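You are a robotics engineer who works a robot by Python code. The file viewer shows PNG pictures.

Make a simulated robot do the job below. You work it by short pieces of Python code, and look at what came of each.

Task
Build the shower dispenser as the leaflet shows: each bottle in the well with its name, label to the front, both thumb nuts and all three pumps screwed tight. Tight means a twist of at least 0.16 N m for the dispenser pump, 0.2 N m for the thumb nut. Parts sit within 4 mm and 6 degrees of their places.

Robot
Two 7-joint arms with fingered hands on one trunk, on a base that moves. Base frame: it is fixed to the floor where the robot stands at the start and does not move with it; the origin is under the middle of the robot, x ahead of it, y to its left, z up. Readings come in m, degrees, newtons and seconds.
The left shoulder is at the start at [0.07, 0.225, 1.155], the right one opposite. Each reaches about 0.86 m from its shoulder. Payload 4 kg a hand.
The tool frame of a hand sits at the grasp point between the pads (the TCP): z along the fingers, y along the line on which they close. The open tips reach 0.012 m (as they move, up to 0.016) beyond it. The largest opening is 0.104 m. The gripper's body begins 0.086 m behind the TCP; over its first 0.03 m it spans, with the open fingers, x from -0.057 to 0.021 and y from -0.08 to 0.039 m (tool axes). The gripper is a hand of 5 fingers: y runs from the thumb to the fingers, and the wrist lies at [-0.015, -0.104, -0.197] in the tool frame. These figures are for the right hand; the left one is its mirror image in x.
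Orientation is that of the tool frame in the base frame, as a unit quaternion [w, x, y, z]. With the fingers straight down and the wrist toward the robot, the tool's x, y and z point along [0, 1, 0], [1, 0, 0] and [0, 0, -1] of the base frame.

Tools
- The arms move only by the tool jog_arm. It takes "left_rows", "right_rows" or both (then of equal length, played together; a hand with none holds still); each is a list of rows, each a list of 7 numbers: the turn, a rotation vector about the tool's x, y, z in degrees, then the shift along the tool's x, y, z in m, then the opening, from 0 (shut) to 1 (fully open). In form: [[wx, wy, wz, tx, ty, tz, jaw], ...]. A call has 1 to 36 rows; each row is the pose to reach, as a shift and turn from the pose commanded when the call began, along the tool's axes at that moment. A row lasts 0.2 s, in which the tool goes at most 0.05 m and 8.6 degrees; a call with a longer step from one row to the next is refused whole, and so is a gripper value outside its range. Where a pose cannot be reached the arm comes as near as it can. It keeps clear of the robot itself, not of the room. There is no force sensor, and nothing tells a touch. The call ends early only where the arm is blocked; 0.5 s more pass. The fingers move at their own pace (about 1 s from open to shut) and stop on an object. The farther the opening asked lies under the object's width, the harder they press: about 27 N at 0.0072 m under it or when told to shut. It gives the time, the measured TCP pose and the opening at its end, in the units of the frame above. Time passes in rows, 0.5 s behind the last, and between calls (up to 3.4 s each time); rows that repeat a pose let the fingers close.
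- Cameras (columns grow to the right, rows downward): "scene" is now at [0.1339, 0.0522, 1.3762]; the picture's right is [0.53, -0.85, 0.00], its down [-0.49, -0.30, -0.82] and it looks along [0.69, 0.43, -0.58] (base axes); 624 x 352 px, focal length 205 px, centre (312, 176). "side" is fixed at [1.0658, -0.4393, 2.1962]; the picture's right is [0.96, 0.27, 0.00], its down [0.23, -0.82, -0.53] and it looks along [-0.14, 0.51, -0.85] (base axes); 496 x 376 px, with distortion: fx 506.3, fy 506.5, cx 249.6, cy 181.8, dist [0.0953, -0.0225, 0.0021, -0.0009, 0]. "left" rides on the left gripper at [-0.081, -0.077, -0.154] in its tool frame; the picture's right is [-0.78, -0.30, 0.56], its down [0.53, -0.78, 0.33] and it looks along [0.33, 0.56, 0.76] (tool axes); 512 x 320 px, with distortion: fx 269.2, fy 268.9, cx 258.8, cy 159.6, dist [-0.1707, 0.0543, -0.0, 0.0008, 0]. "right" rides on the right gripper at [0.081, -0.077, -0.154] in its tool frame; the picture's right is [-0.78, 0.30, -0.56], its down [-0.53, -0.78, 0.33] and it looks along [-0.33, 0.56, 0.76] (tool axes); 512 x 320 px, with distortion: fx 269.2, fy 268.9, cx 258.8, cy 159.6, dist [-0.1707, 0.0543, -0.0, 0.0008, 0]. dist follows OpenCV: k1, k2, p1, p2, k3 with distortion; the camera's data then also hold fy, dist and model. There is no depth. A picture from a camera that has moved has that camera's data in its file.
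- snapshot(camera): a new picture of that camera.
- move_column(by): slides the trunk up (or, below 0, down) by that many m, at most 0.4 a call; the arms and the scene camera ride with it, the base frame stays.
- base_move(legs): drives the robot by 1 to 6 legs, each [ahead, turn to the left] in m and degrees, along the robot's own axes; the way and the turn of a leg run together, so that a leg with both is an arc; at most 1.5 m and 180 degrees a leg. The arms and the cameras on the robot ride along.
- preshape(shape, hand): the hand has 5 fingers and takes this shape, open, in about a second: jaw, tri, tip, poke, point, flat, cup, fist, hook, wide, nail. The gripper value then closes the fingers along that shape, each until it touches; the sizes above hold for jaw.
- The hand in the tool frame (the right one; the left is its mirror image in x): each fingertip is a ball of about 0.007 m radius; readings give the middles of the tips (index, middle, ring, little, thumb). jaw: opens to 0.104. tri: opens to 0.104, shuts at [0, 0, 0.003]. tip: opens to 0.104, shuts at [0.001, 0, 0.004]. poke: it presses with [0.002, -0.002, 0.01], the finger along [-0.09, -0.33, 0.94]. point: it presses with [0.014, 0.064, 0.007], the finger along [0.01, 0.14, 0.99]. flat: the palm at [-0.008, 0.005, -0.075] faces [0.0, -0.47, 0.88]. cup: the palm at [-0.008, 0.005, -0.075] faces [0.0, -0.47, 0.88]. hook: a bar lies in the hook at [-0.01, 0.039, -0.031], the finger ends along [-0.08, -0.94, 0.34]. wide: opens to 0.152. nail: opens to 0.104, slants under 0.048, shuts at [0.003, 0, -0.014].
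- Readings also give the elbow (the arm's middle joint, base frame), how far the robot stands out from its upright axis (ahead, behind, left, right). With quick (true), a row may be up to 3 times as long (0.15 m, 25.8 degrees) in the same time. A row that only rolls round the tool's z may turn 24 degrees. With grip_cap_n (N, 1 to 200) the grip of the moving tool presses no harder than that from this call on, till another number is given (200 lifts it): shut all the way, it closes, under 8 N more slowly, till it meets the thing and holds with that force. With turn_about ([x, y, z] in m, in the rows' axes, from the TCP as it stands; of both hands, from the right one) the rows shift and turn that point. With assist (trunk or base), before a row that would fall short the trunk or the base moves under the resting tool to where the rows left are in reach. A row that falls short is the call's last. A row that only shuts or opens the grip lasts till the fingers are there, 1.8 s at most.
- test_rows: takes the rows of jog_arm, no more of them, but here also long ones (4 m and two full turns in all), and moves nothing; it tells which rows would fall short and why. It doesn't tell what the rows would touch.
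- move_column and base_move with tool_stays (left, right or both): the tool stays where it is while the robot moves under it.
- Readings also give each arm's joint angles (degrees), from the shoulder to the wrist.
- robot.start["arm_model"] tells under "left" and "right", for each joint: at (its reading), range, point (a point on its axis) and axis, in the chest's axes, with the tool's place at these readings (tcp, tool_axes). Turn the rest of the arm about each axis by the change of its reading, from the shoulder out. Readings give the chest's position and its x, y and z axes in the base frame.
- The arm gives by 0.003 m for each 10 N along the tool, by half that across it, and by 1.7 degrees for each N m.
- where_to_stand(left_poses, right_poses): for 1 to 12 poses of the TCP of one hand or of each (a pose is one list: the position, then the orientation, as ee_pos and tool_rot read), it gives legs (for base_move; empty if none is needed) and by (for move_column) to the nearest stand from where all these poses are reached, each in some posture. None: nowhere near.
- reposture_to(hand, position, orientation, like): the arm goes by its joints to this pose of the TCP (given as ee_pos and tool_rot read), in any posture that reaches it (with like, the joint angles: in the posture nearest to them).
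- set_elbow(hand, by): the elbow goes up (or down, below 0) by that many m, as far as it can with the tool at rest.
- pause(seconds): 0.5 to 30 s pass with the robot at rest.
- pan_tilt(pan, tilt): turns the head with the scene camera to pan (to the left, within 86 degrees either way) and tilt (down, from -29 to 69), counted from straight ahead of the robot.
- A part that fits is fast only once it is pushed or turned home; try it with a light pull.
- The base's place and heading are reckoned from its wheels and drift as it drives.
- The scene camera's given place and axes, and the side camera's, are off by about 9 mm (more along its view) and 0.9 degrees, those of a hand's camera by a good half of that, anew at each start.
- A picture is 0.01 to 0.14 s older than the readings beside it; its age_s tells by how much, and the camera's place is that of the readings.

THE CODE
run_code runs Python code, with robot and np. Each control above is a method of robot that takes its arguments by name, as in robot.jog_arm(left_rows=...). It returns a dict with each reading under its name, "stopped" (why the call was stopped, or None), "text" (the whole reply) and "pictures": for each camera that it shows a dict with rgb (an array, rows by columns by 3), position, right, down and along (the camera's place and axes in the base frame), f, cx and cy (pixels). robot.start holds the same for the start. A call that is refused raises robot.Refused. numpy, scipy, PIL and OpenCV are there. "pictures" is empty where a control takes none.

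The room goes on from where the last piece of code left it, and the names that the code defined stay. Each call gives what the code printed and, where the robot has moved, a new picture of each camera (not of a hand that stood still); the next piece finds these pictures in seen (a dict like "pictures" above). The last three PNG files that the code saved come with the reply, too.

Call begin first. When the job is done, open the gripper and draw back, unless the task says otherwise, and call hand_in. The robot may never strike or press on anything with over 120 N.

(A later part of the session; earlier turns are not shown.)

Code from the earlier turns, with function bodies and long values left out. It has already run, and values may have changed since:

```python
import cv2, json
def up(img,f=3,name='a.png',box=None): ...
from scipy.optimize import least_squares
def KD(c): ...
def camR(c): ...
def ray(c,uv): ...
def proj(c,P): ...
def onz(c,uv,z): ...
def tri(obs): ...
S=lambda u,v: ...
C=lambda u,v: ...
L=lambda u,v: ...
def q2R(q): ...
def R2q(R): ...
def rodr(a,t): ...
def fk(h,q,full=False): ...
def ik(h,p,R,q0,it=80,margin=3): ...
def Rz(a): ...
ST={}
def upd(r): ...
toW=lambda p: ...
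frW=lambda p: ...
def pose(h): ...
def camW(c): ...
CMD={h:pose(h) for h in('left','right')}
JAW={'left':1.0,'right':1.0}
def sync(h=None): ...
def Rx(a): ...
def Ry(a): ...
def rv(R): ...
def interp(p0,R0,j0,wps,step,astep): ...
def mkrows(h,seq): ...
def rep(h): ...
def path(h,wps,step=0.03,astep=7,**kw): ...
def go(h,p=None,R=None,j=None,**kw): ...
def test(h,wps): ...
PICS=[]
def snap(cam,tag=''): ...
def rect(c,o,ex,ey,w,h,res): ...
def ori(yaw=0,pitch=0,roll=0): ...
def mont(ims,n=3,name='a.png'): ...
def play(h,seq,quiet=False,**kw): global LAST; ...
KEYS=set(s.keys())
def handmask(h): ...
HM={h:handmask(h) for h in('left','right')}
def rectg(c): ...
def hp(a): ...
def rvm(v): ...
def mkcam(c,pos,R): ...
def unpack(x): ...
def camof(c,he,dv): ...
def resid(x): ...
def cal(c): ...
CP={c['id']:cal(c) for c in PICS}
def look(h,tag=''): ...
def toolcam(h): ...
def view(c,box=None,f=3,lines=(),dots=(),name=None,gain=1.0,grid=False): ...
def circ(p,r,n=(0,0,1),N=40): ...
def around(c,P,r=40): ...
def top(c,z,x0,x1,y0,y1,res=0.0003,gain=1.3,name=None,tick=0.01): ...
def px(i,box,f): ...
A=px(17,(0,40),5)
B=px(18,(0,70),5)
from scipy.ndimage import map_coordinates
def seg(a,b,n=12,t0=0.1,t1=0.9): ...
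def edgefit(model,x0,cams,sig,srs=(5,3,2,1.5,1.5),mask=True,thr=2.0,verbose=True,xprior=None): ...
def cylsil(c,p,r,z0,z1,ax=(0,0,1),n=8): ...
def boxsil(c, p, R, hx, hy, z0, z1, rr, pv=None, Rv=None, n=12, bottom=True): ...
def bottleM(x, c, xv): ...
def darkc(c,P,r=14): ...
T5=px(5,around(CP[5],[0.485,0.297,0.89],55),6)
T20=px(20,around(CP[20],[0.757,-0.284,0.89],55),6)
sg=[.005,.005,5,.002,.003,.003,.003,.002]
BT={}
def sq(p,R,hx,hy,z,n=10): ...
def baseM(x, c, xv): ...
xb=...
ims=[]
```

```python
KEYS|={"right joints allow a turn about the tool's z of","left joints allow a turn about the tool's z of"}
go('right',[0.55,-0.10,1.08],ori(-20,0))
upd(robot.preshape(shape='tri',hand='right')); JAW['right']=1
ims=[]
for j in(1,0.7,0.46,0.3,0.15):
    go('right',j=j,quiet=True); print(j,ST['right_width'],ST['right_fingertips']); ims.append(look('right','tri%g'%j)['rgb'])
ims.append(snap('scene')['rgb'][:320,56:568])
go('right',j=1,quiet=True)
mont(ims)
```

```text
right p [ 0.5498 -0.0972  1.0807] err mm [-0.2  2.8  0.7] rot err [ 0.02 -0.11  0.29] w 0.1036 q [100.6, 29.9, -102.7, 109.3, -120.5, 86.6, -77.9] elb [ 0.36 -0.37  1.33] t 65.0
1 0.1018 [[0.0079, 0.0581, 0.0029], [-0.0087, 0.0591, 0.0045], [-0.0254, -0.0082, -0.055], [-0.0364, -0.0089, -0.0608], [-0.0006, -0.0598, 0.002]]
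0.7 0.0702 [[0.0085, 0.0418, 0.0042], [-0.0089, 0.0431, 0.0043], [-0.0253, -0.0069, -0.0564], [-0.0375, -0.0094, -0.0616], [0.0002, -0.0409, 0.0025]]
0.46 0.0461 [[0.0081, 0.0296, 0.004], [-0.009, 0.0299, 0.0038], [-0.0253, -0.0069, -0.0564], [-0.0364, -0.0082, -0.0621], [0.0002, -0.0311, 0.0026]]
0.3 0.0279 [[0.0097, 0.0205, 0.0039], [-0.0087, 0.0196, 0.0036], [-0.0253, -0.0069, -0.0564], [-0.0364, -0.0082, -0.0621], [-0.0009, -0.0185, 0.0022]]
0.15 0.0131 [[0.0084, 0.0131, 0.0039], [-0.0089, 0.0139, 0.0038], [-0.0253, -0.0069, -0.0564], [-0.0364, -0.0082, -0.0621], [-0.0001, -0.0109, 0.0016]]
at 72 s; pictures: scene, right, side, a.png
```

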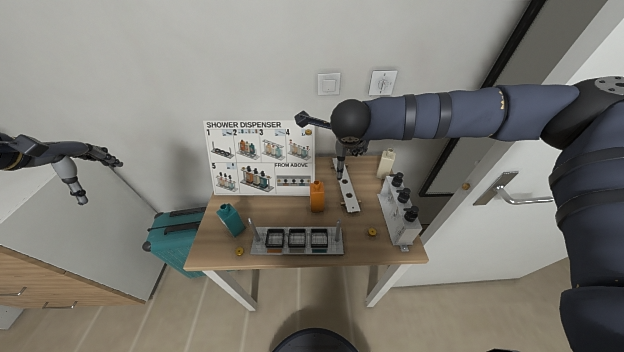

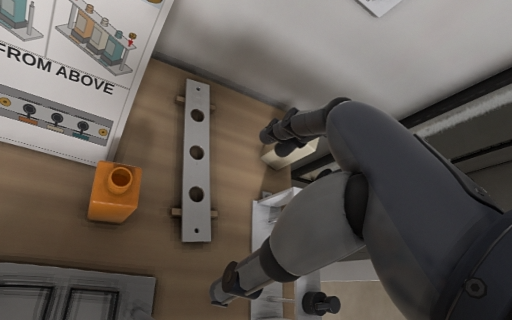

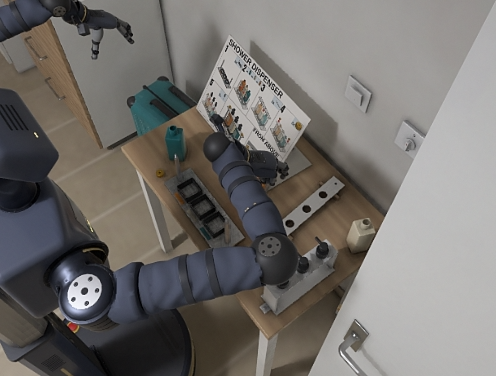

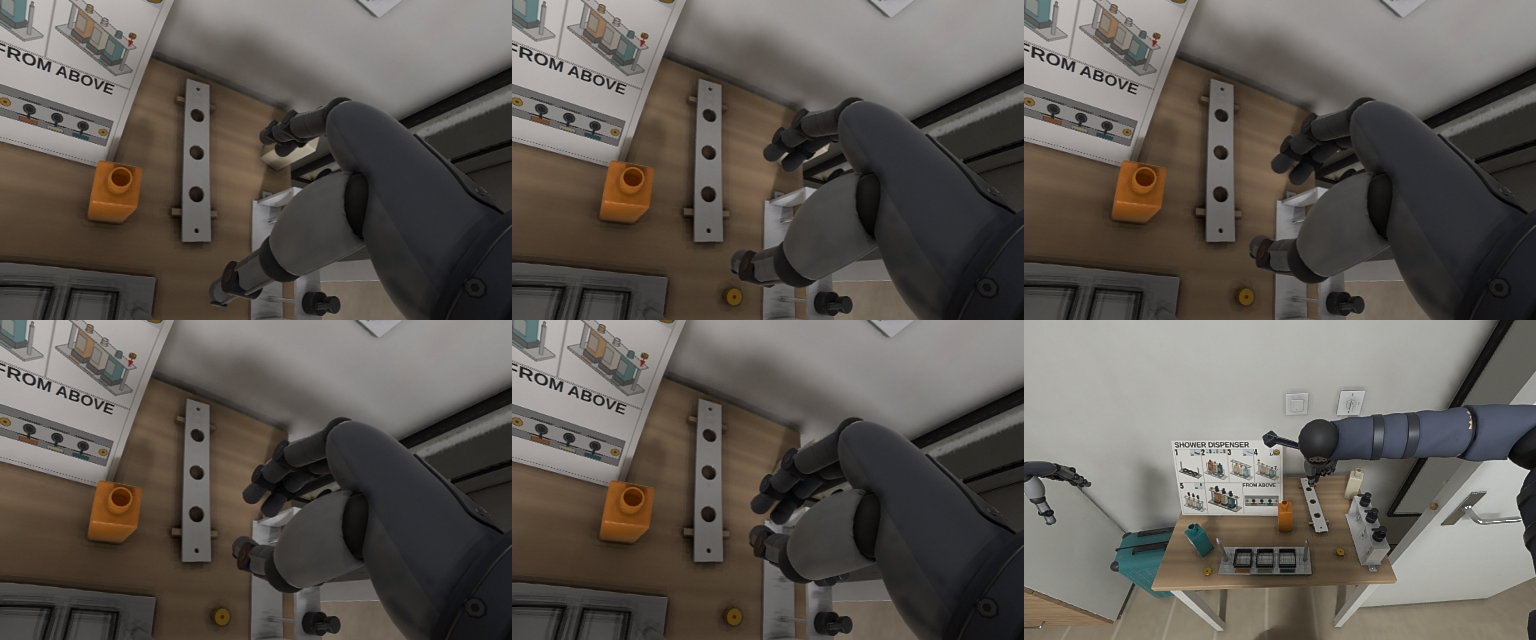

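```python
def est(h):
    c=look(h); return c['tp2'],c['tR2']
def resync(h):
    CMD[h]=est(h); return CP[len(PICS)-1]
def fine(h,p,R,tol=0.0006,n=2,**kw):
    p=np.array(p,float)
    for k in range(n+1):
        c=resync(h); e=CMD[h][0]-p; er=rv(CMD[h][1]@R.T)
        if (np.linalg.norm(e)<tol and np.linalg.norm(er)<0.25) or k==n: break
        if not go(h,p,R,quiet=True,**kw): break
    print(h,'fine err mm',np.round(e*1000,1),'deg',np.round(er,2),'w',ST[h+'_width'],'q',ST[h+'_joint angles'],'t',ST['time_s'])
    return c
BC=np.array([xb[0],xb[1],0]); BY=xb[2]
well=lambda k:BC+Rz(BY)@[0,k*0.075,0]
post=lambda k:BC+Rz(BY)@[0,k*0.135,0]
Z=lambda p,z:np.array([p[0],p[1],z],float)
go('right',[0.47,-0.22,1.08],ori(0,0))
upd(robot.preshape(shape='tri',hand='left')); JAW['left']=1
x=BT['teal']; Rg=ori(x[2]-180)
test('left',[(Z(x,1.0),Rg,None),(Z(x,0.903),Rg,None),(Z(x,1.09),Rg,None),(Z(well(-1),1.09),ori(BY),None),(Z(well(-1),0.911),ori(BY),None)])
go('left',Z(x,1.05),Rg,0.78)
c=fine('left',Z(x,0.975),Rg)
xt=edgefit(bottleM,x,[c],[.003,.003,3,1e-5,1e-5,1e-5,1e-5,1e-5],srs=(3,2,1.5))
view(c,None,2,bottleM(x,c,x),name='a.png');
```

```text
right p [ 0.471  -0.2216  1.0798] err mm [ 1.  -1.6 -0.2] rot err [ 0.08 -0.22  0.06] w 0.1016 q [103.5, 64.6, -105.4, 132.6, -124.0, 71.2, -104.7] elb [ 0.23 -0.51  1.31] t 73.8
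every row is in reach
left fingertips at the last pose, as now bent (base frame): [[0.848, 0.245, 0.908], [0.835, 0.257, 0.907], [0.78, 0.216, 0.964], [0.77, 0.223, 0.968], [0.766, 0.16, 0.909]]
left p [0.5033 0.2735 1.0507] err mm [ 2.1 -0.8  0.7] rot err [-0.35 -0.22  0.04] w 0.0825 q [97.0, 73.2, -103.8, 112.5, 92.8, -45.6, -5.7] elb [0.19 0.54 1.29] t 77.6
left fine err mm [ 0.1 -0.2  1.3] deg [ 0.18 -0.08  0.07] w 0.0825 q [89.2, 70.8, -108.7, 109.8, 85.9, -35.0, -4.9] t 79.3
fit [  0.5018   0.2748 138.3986   0.0244   0.8016   0.919    0.9459   0.0093] n 43 rms px 0.4
at 79 s; pictures: scene, right, left, side, a.png
```

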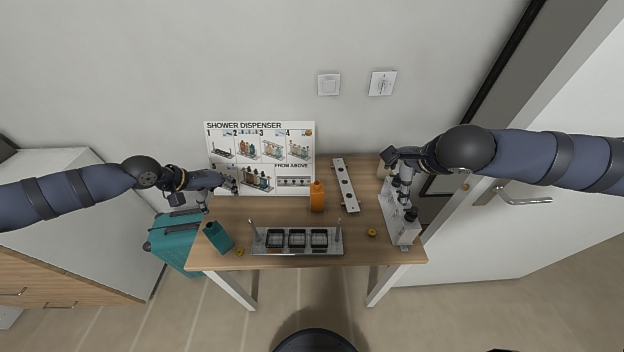

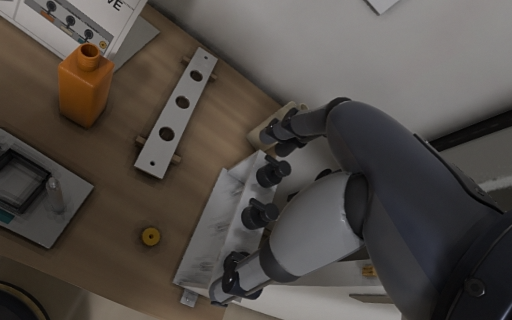

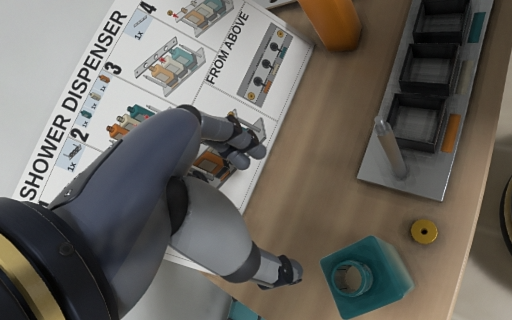

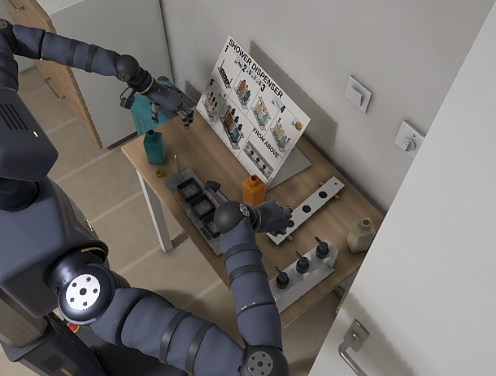

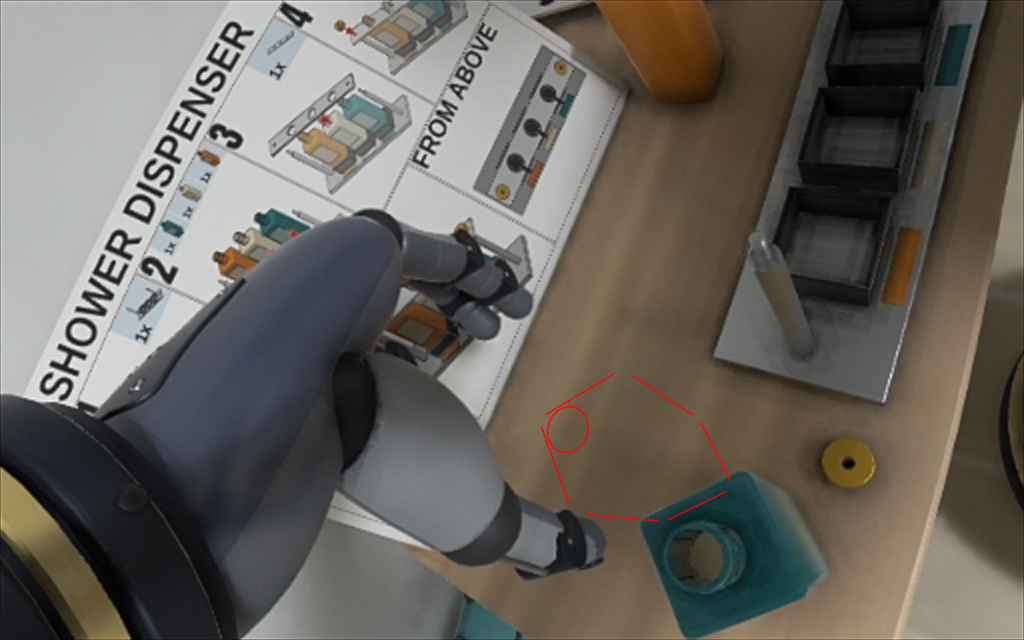

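```python
n=len(PICS)
ims=[]
for i in range(n-4,n):
    c=PICS[i]; print(i,c['cam'],c['tag'],c.get('tp'))
    if c['cam']=='left': ims.append(view(CP[i],None,1.5,bottleM(x,CP[i],x)))
mont(ims,2)
view(camW(seen['side']),(110,90,250,230),6,name='b.png',gain=1.3);
```

```text
26 scene  None
27 left  [0.5033 0.2735 1.0507]
28 left  [0.5002 0.2753 0.974 ]
29 left  [0.5023 0.2741 0.9759]
at 79 s; pictures: a.png, b.png
```

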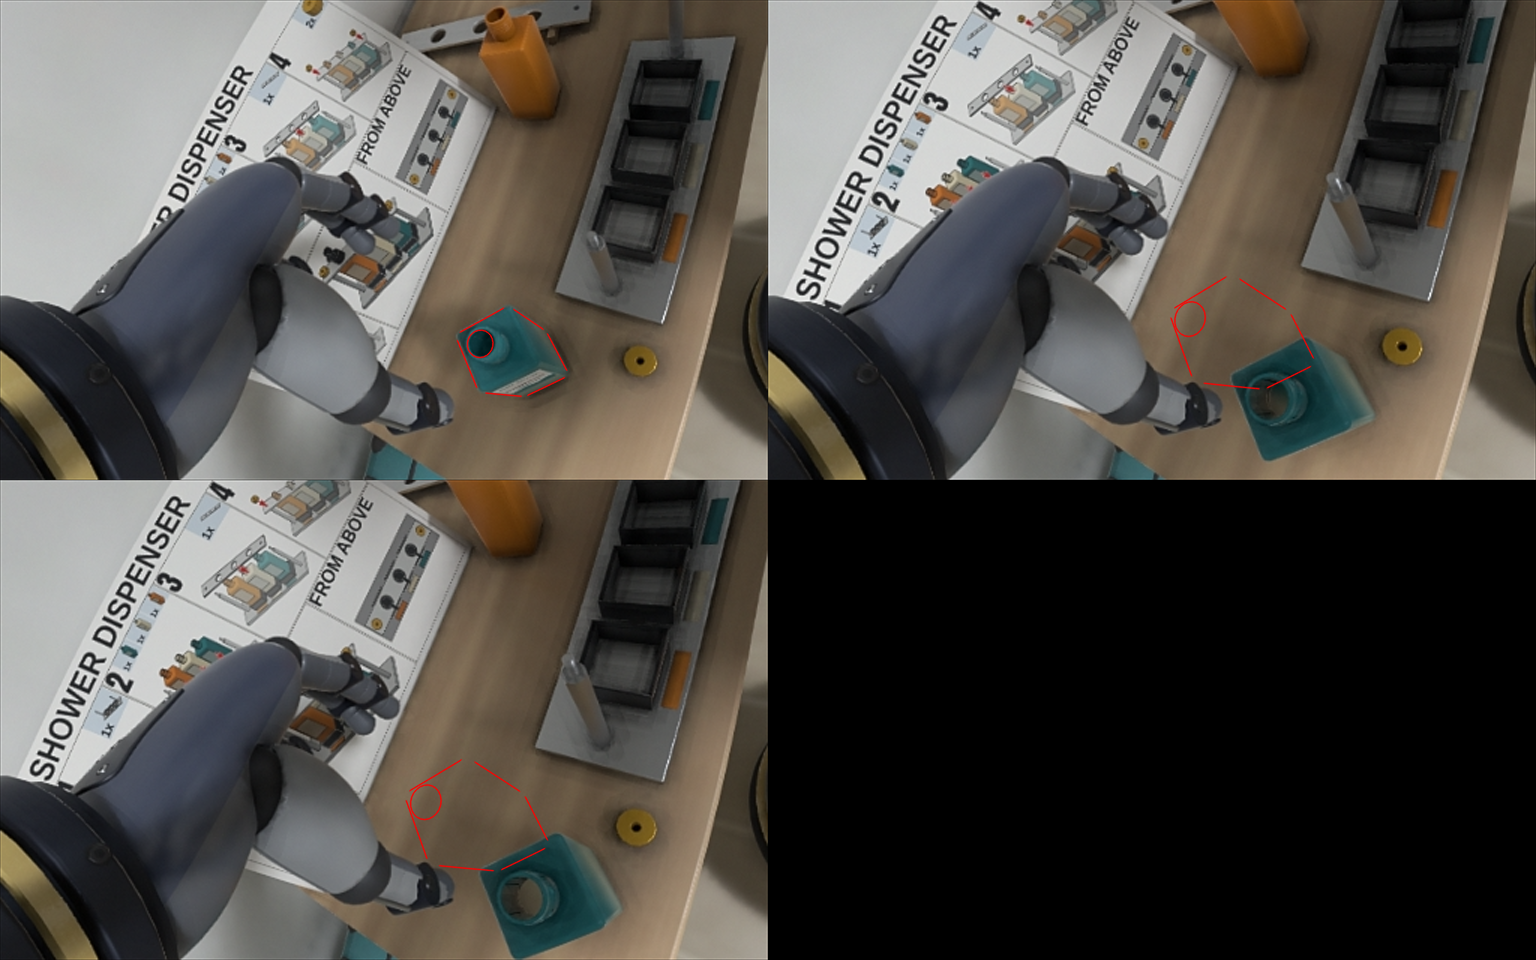

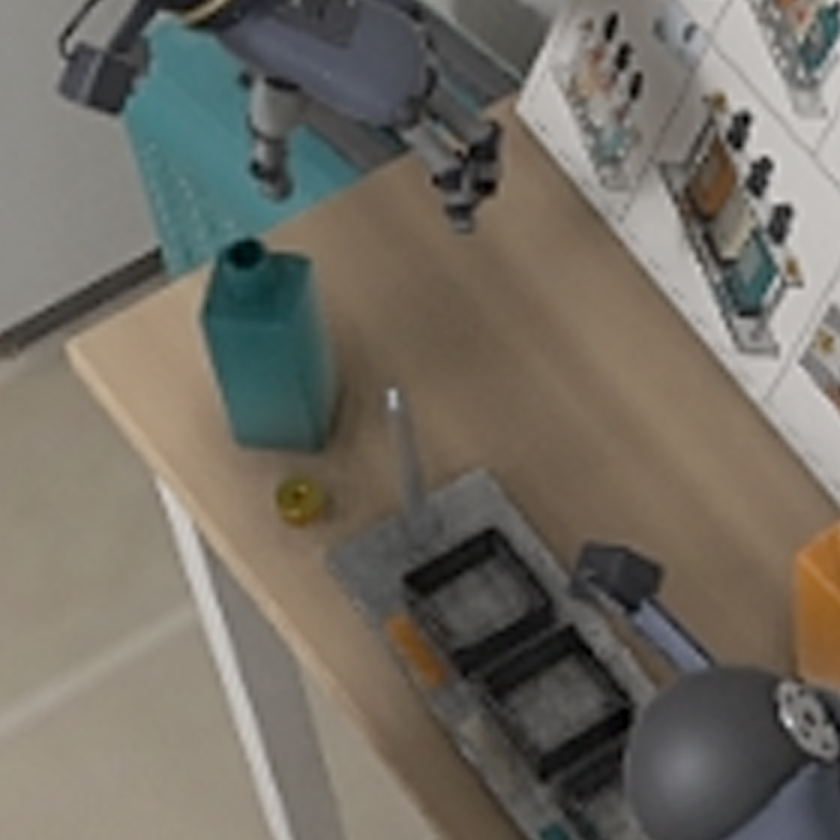

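```python
c0=CP[29]; p=onz(c0,(350.5,278),0.9455); print(p,[onz(c0,u,0.917) for u in((321,261),(346,318))])
go('left',[0.47,0.36,1.03],ori(-43))
c1=look('left')
go('left',[0.46,0.33,1.03],ori(-10))
c2=look('left')
SB=[.004,.004,6,1e-5,1e-5,1e-5,1e-5,1e-5]
x=np.array([p[0],p[1],130,0.0244,0.802,0.919,0.9455,0.0093])
x=edgefit(bottleM,x,[c0,c1,c2],SB)
mont([view(c,around(c,Z(x,0.89),75),3,bottleM(x,c,x)) for c in (c0,c1,c2)])
```

```text
[0.4354 0.2971 0.9455] [array([0.4692, 0.2988, 0.917 ]), array([0.4349, 0.3297, 0.917 ])]
left p [0.4703 0.3616 1.0284] err mm [ 0.3  1.6 -1.6] rot err [-0.33  0.36 -0.19] w 0.0825 q [92.5, 85.2, -102.5, 109.1, 103.1, -46.2, -26.5] elb [0.12 0.55 1.28] t 81.0
left p [0.4618 0.3325 1.03  ] err mm [1.8 2.5 0. ] rot err [-0.2   0.3  -0.23] w 0.0825 q [90.6, 85.4, -101.4, 126.0, 60.5, -50.9, 40.8] elb [0.12 0.55 1.27] t 82.6
fit [  0.4376   0.2985 135.9762   0.0244   0.802    0.919    0.9455   0.0093] n 276 rms px 0.62
at 83 s; pictures: scene, left, side, a.png
```

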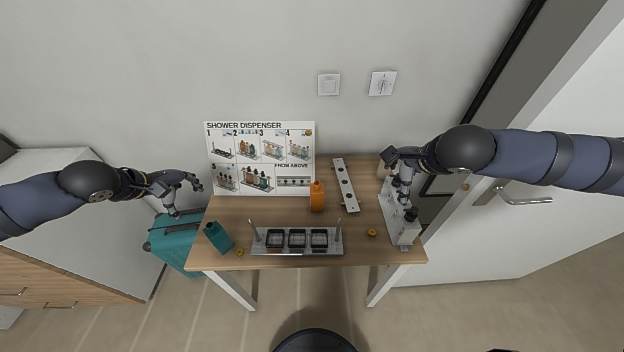

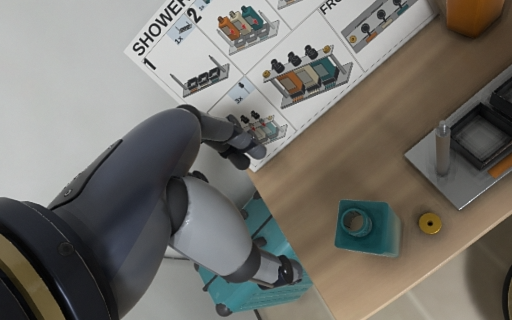

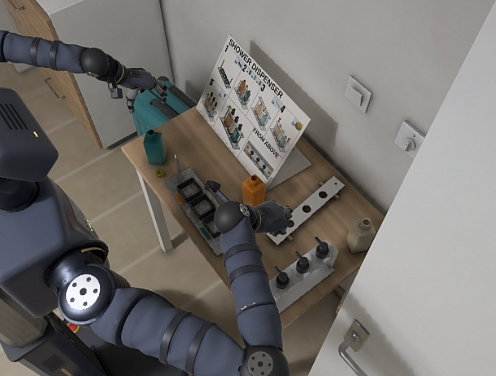

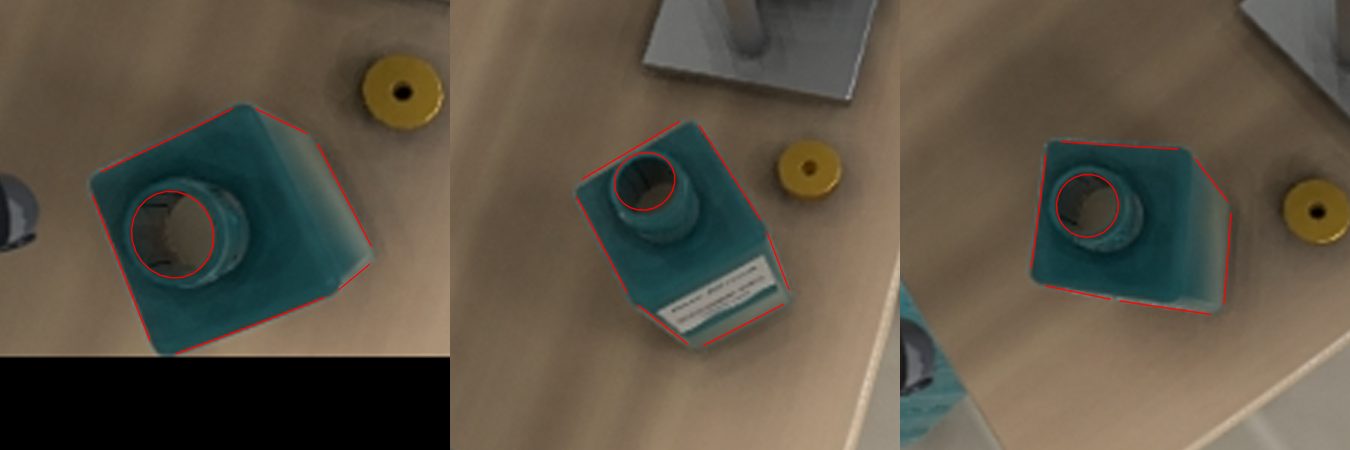

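```python
BT['teal']=x; Rg=ori(x[2]-180)
go('left',Z(x,1.03),Rg,0.8,quiet=True)
c=fine('left',Z(x,0.968),Rg)
xt=edgefit(bottleM,x,[c],SB,srs=(3,2,1.5))
view(c,(180,80,460,320),3,bottleM(x,c,x),name='a.png');
```

```text
left fine err mm [ 0.6 -0.6 -0.1] deg [ 0.02 -0.05  0.1 ] w 0.0843 q [81.6, 82.2, -104.2, 119.1, 82.6, -34.1, -8.0] t 85.5
fit [  0.4368   0.2991 135.6885   0.0244   0.802    0.919    0.9455   0.0093] n 93 rms px 0.44
at 86 s; pictures: scene, left, side, a.png
```

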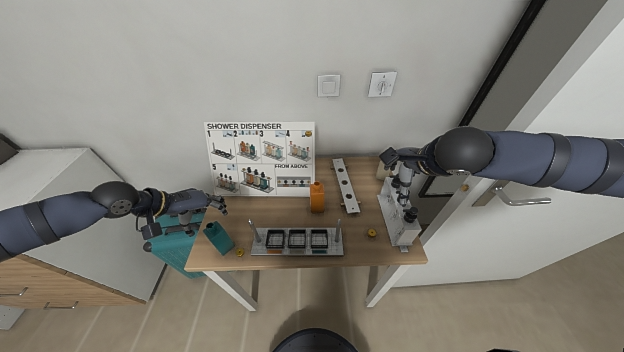

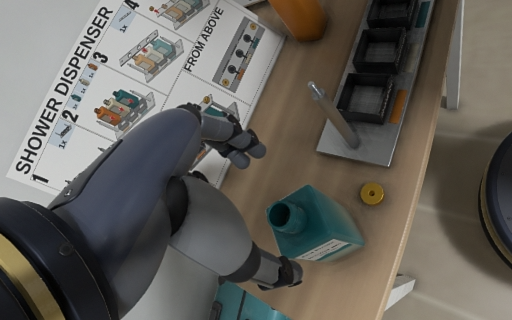

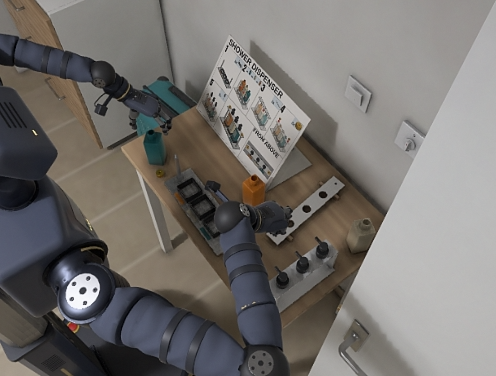

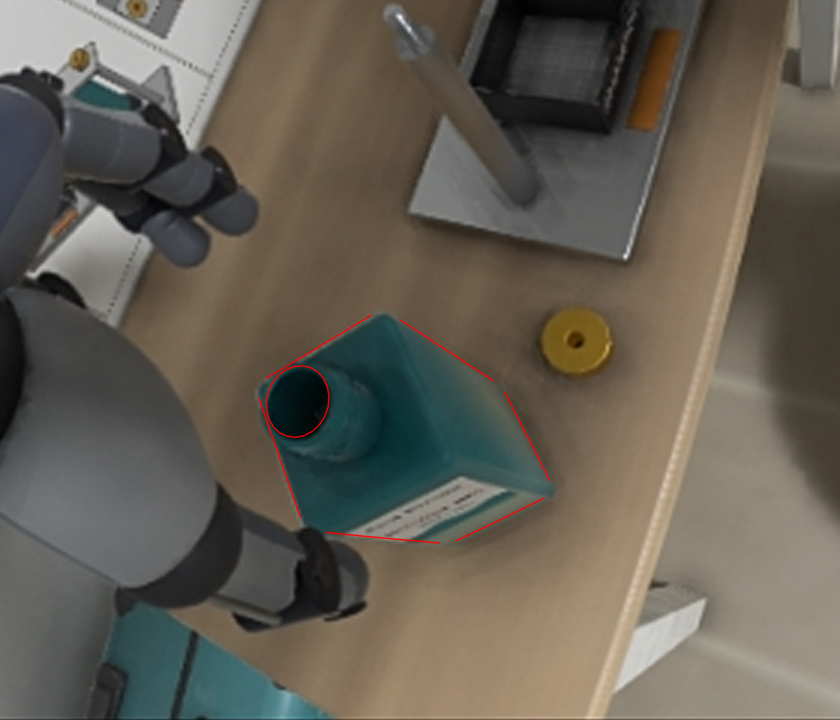

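```python
x[:2]=(x[:2]+xt[:2])/2
go('left',Z(x,0.904),Rg,step=0.02)
c=look('left'); xt=edgefit(bottleM,x,[c],SB,srs=(3,2,1.5))
def grip(h,j,cap=None,hold=2):
    kw={} if cap is None else dict(grip_cap_n=cap)
    p,R=CMD[h]; play(h,[(p,R,j)]*hold,quiet=True,**kw); print(h,'width',ST[h+'_width'],'tips',np.round(np.array(ST[h+'_fingertips'])[[0,1,4]]*1000,1).tolist())
if np.linalg.norm(xt[:2]-x[:2])<0.003:
    grip('left',0.55); grip('left',0.0,18)
    c2=look('left'); rep('left')
    mont([view(k,(180,80,400,320),3,bottleM(x,k,x)) for k in(c,c2)],2)
```

```text
left p [0.4378 0.2993 0.9046] err mm [0.6 0.5 0.6] rot err [-0.11  0.12 -0.38] w 0.0843 q [83.4, 77.4, -116.7, 113.7, 79.5, -23.9, -7.9] elb [0.16 0.54 1.26] t 86.8
fit [  0.4368   0.2985 136.4832   0.0244   0.802    0.919    0.9455   0.0093] n 41 rms px 0.28
left width 0.0569 tips [[-8.7, 34.8, 3.8], [8.7, 35.4, 4.1], [0.1, -36.0, 2.7]]
left width 0.0433 tips [[-8.7, 28.9, 3.6], [9.1, 29.2, 4.4], [-0.4, -31.7, 3.1]]
left p [0.4382 0.2988 0.9033] err mm [ 1.  -0.  -0.7] rot err [-0.1   0.35 -0.38] w 0.0433 q [83.3, 77.4, -116.6, 113.7, 79.5, -24.0, -7.8] elb [0.16 0.55 1.26] t 89.7
at 90 s; pictures: scene, left, side, a.png
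```

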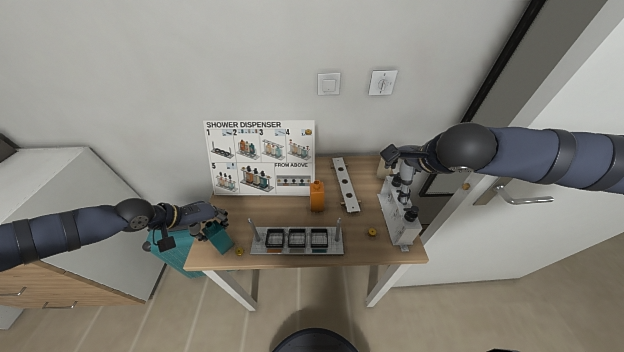

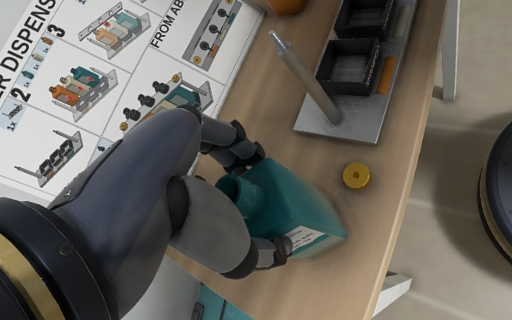

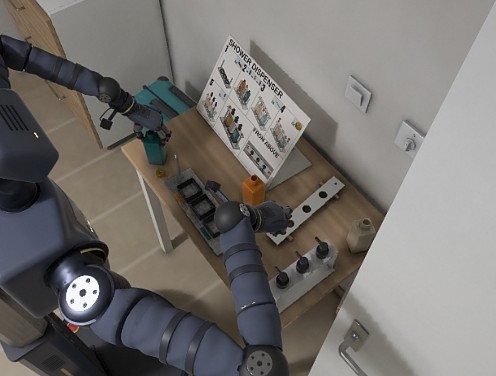

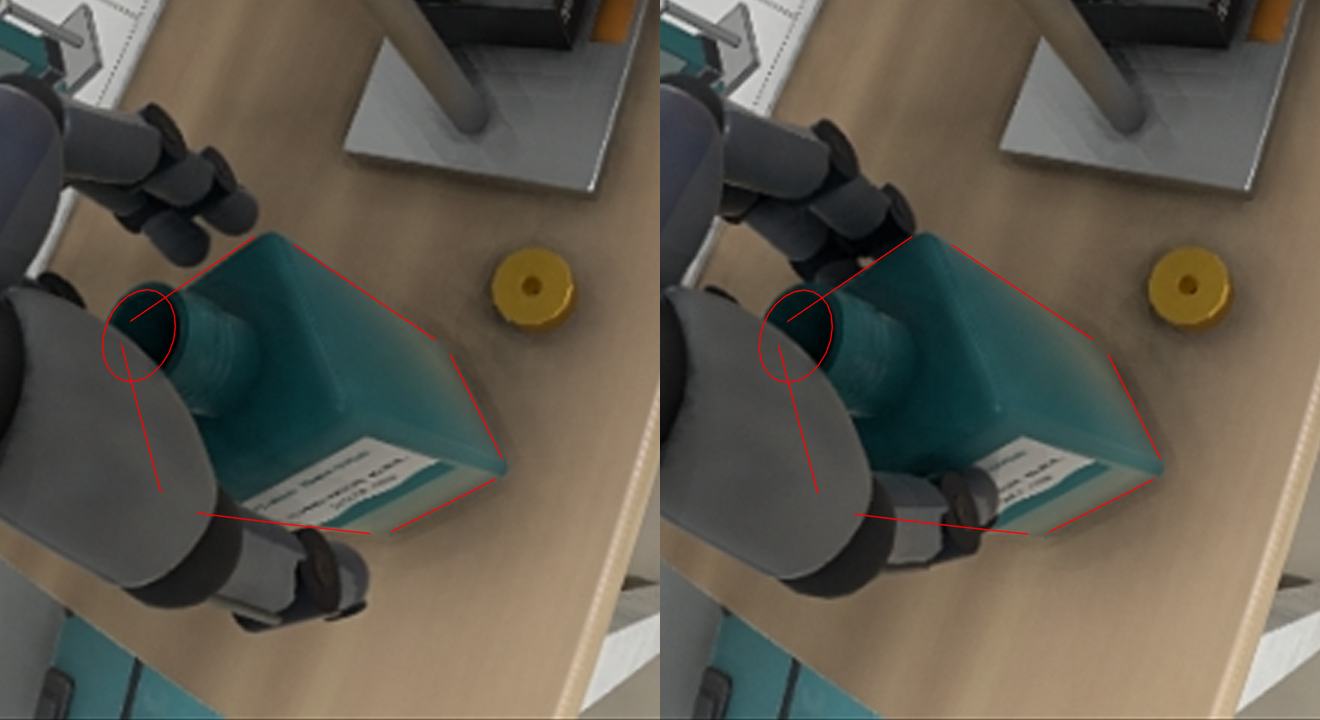

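```python
def bot6(x,c,xv):
    # pose of the bottle's bottom centre: x,y,z,rotvec(deg, world, applied to R0B)
    R=rvm(np.radians(x[3:6]))@R0B; Rv=rvm(np.radians(xv[3:6]))@R0B
    return boxsil(c,x[:3],R,0.0244,0.0244,0,0.117,0.003,xv[:3],Rv)+[circ(x[:3]+R@[0,0,0.1435],0.0093,R[:,2],N=24)]
def inhand(c,p,R): return c['tR2'].T@(p-c['tp2']),c['tR2'].T@R
def held(c,T): return c['tp2']+c['tR2']@T[0],c['tR2']@T[1]
def toolfor(T,p,R):
    Rt=R@T[1].T; return np.array(p)-Rt@T[0],Rt
xg=edgefit(bottleM,xt,[c2],SB,srs=(3,2,1.5))
TB=inhand(c2,Z(xg,0.802),Rz(xg[2])); print(TB)
go('right',[0.47,-0.30,1.08],ori(0,0),quiet=True)
go('left',Z(x,0.93),step=0.01,quiet=True)
c3=look('left')
go('left',Z(x,1.08),quiet=True)
pt,Rt=toolfor(TB,Z(well(-1),0.975),Rz(180+BY))
go('left',pt,Rt)
pt,Rt=toolfor(TB,Z(well(-1),0.855),Rz(180+BY))
go('left',pt+[0,0,0.03],Rt,quiet=True)
c=fine('left',pt,Rt)
cr=look('right')
pb,R0B=held(c,TB); x6=np.r_[pb,0,0,0]
def wellL(k): return sq(well(k),Rz(BY),0.0286,0.0286,0.8356)
view(c,(180,80,420,320),4,bot6(x6,c,x6)+[(l,1) for l in wellL(-1)],name='a.png')
view(cr,None,2,bot6(x6,cr,x6)+[(l,1) for l in wellL(-1)],name='b.png');
```

```text
fit [  0.4375   0.2989 136.7394   0.0244   0.802    0.919    0.9455   0.0093] n 39 rms px 0.29
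(array([0.0002, 0.0002, 0.1013]), array([[-0.0195, -0.9998, -0.0055],
       [-0.9998,  0.0195, -0.0026],
       [ 0.0027,  0.0055, -1.    ]]))
left p [ 0.4492 -0.0278  1.078 ] err mm [-0.3 -3.3  1.7] rot err [-0.16  0.16 -0.36] w 0.0416 q [94.9, 16.3, -96.0, 118.8, 55.8, -90.3, 101.7] elb [0.39 0.3  1.31] t 97.0
left fine err mm [0.3 0.6 0.8] deg [-0.02  0.12  0.19] w 0.0415 q [84.3, 14.8, -108.0, 114.9, 40.1, -83.9, 107.7] t 100.2
at 100 s; pictures: scene, right, left, side, a.png, b.png
```

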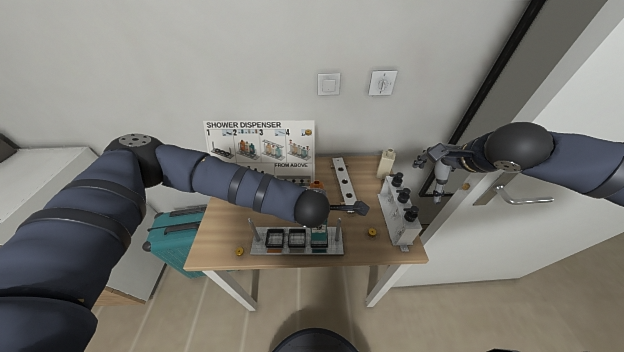

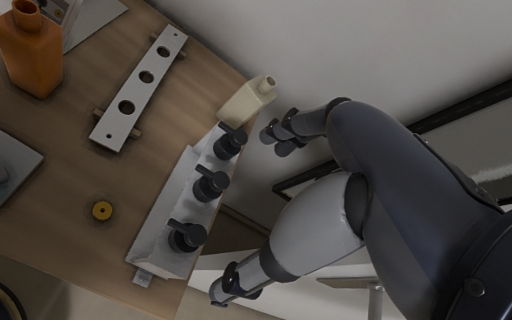

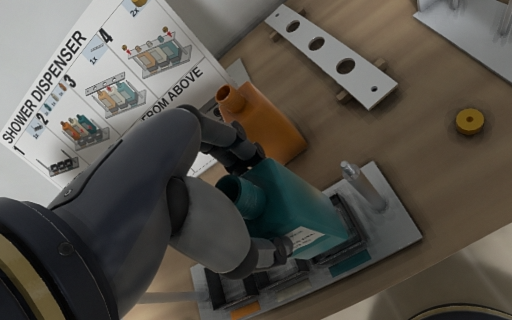

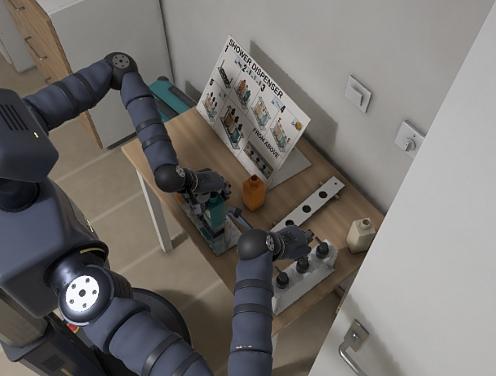

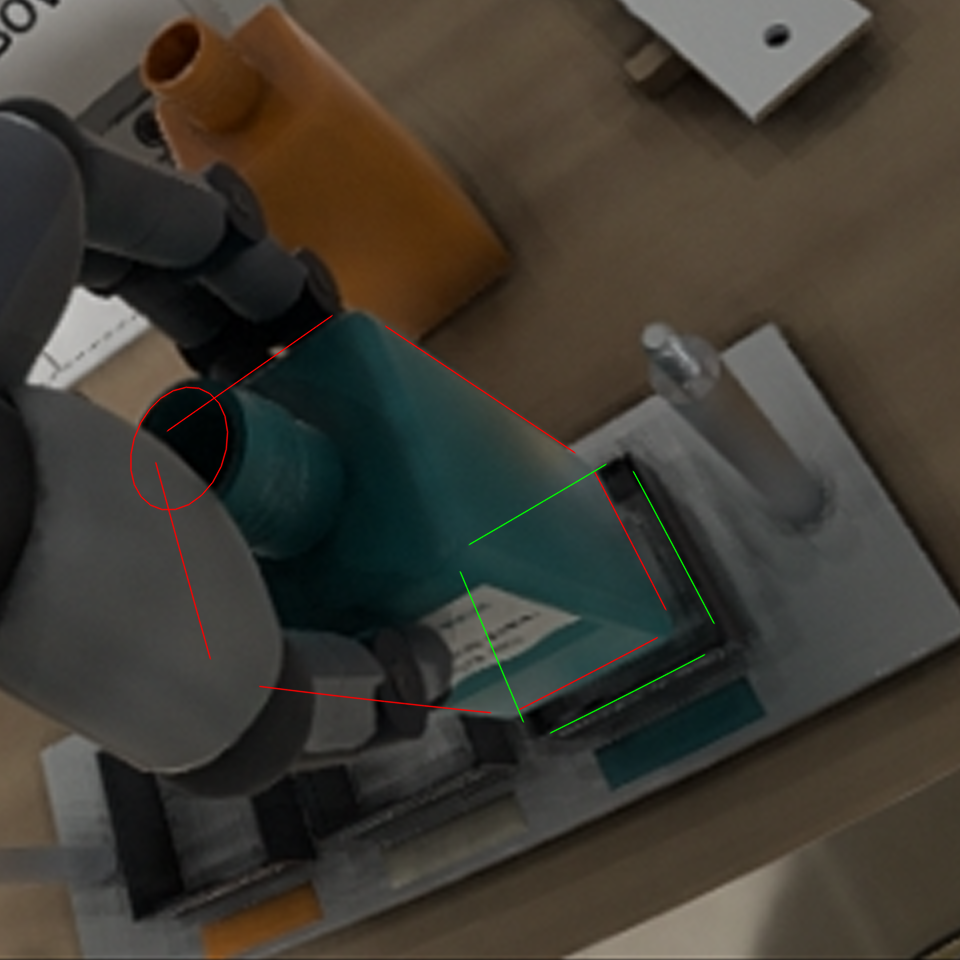

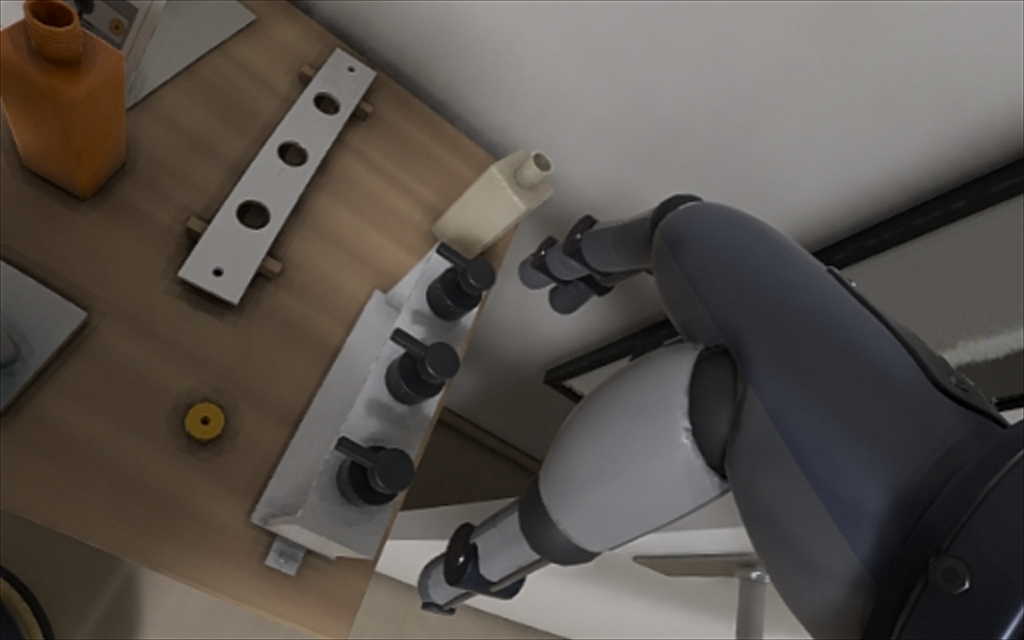

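```python
pt,Rt=toolfor(TB,Z(well(-1),0.840),Rz(180+BY))
go('left',pt,Rt,step=0.006,quiet=True)
c=resync('left'); print(held(c,TB)[0]-well(-1))
pt,Rt=toolfor(TB,Z(well(-1),0.826),Rz(180+BY))
go('left',pt,Rt,step=0.004)
c2=look('left'); print(held(c2,TB)[0]-well(-1))
ims=[]
for k in(c,c2):
    pb,R0B=held(k,TB); x6=np.r_[pb,0,0,0]
    ims.append(view(k,(230,140,400,300),4,bot6(x6,k,x6)+[(l,1) for l in wellL(-1)],gain=1.4))
mont(ims,2)
```

```text
[-0.0015  0.0013  0.8422]
left p [ 0.4503 -0.0249  0.9274] err mm [ 0.8 -0.4  0.1] rot err [ 0.17  0.27 -0.26] w 0.0417 q [80.9, 14.2, -110.7, 112.1, 35.9, -81.4, 108.2] elb [0.39 0.29 1.22] t 102.4
[-0.0003 -0.0008  0.8265]
at 102 s; pictures: scene, left, side, a.png
```

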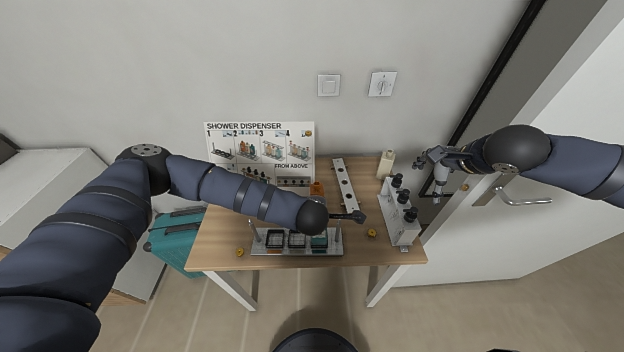

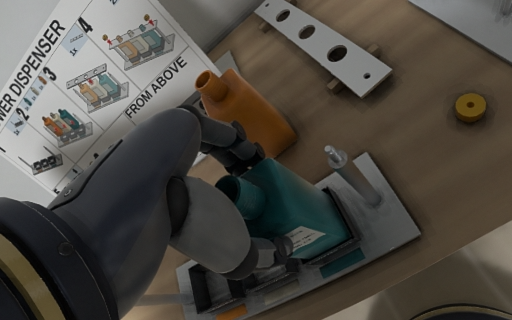

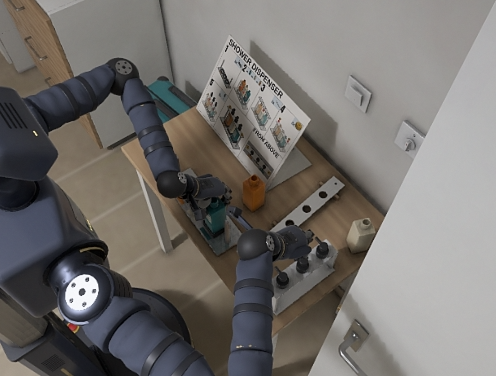

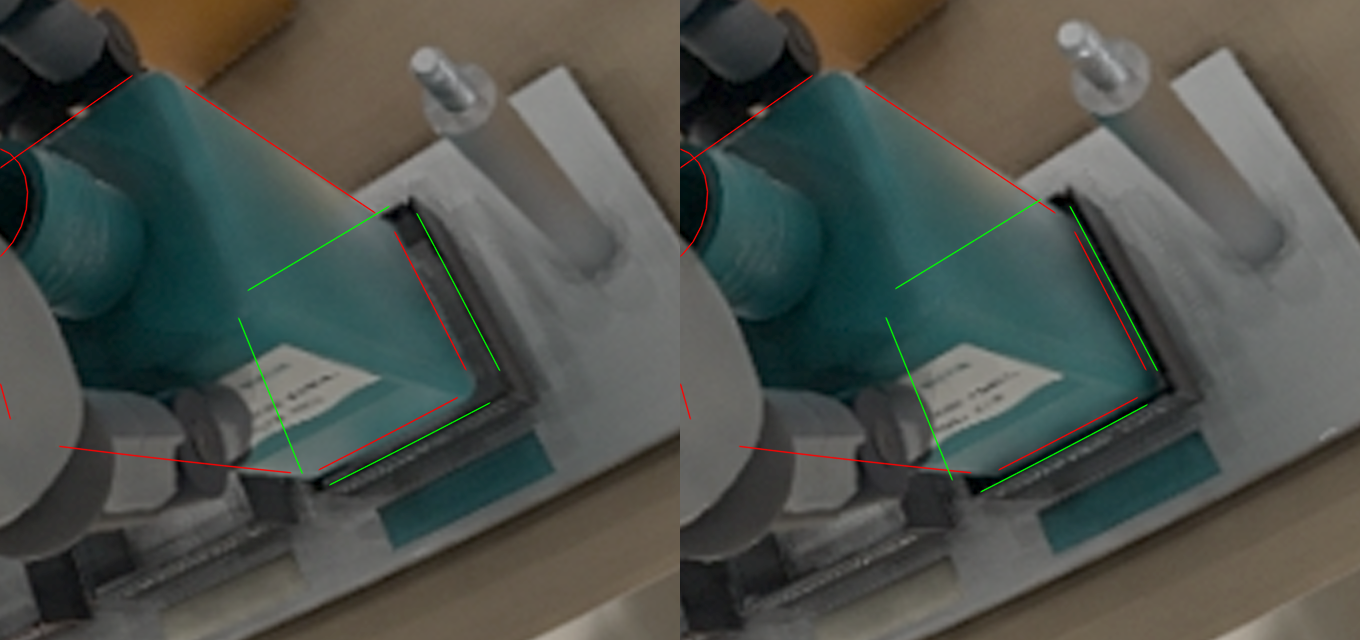

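```python
pt,Rt=toolfor(TB,Z(well(-1),0.8095),Rz(180+BY))
go('left',pt,Rt,step=0.004)
grip('left',0.75)
go('left',pt+[0,0,0.10],step=0.025,quiet=True)
c1=look('left')
go('left',[0.47,0.07,1.04],ori(0),quiet=True); c2=look('left')
SB2=[.004,.004,6,1e-5,1e-5,.003,.003,1e-5]
def botW(x,c,xv):
    p=np.array([x[0],x[1],0])
    return boxsil(c,p,Rz(x[2]),x[3],x[3],0.84,x[5],0.003,np.array([xv[0],xv[1],0]),Rz(xv[2]),bottom=False)+[circ(p+[0,0,x[6]],x[7],N=24)]
w=well(-1); xw=edgefit(botW,[w[0],w[1],180+BY,0.0244,0.81,0.927,0.9535,0.0093],[c1,c2],SB2); print(w)
xo=edgefit(bottleM,BT['orange'],[c1,c2],SB)
mont([view(k,(200,0,512,320),2.4,botW(xw,k,xw)+bottleM(xo,k,xo),gain=1.2) for k in(c1,c2)],2)
```

```text
left p [ 0.4503 -0.0257  0.9125] err mm [ 0.8 -1.2  1.7] rot err [-0.01  0.09 -0.4 ] w 0.0419 q [79.0, 13.7, -111.6, 110.6, 33.8, -80.6, 108.7] elb [0.39 0.28 1.21] t 103.9
left width 0.0773 tips [[-9.4, 46.1, 3.9], [8.1, 45.7, 3.6], [0.3, -46.9, 3.4]]
fit [  0.4484  -0.026  177.3542   0.0244   0.81     0.9263   0.9538   0.0093] n 156 rms px 0.45
[ 0.4494 -0.0249  0.    ]
fit [ 0.592  -0.0226  2.5515  0.0248  0.7998  0.9174  0.9441  0.0093] n 155 rms px 0.29
at 108 s; pictures: scene, left, side, a.png
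```

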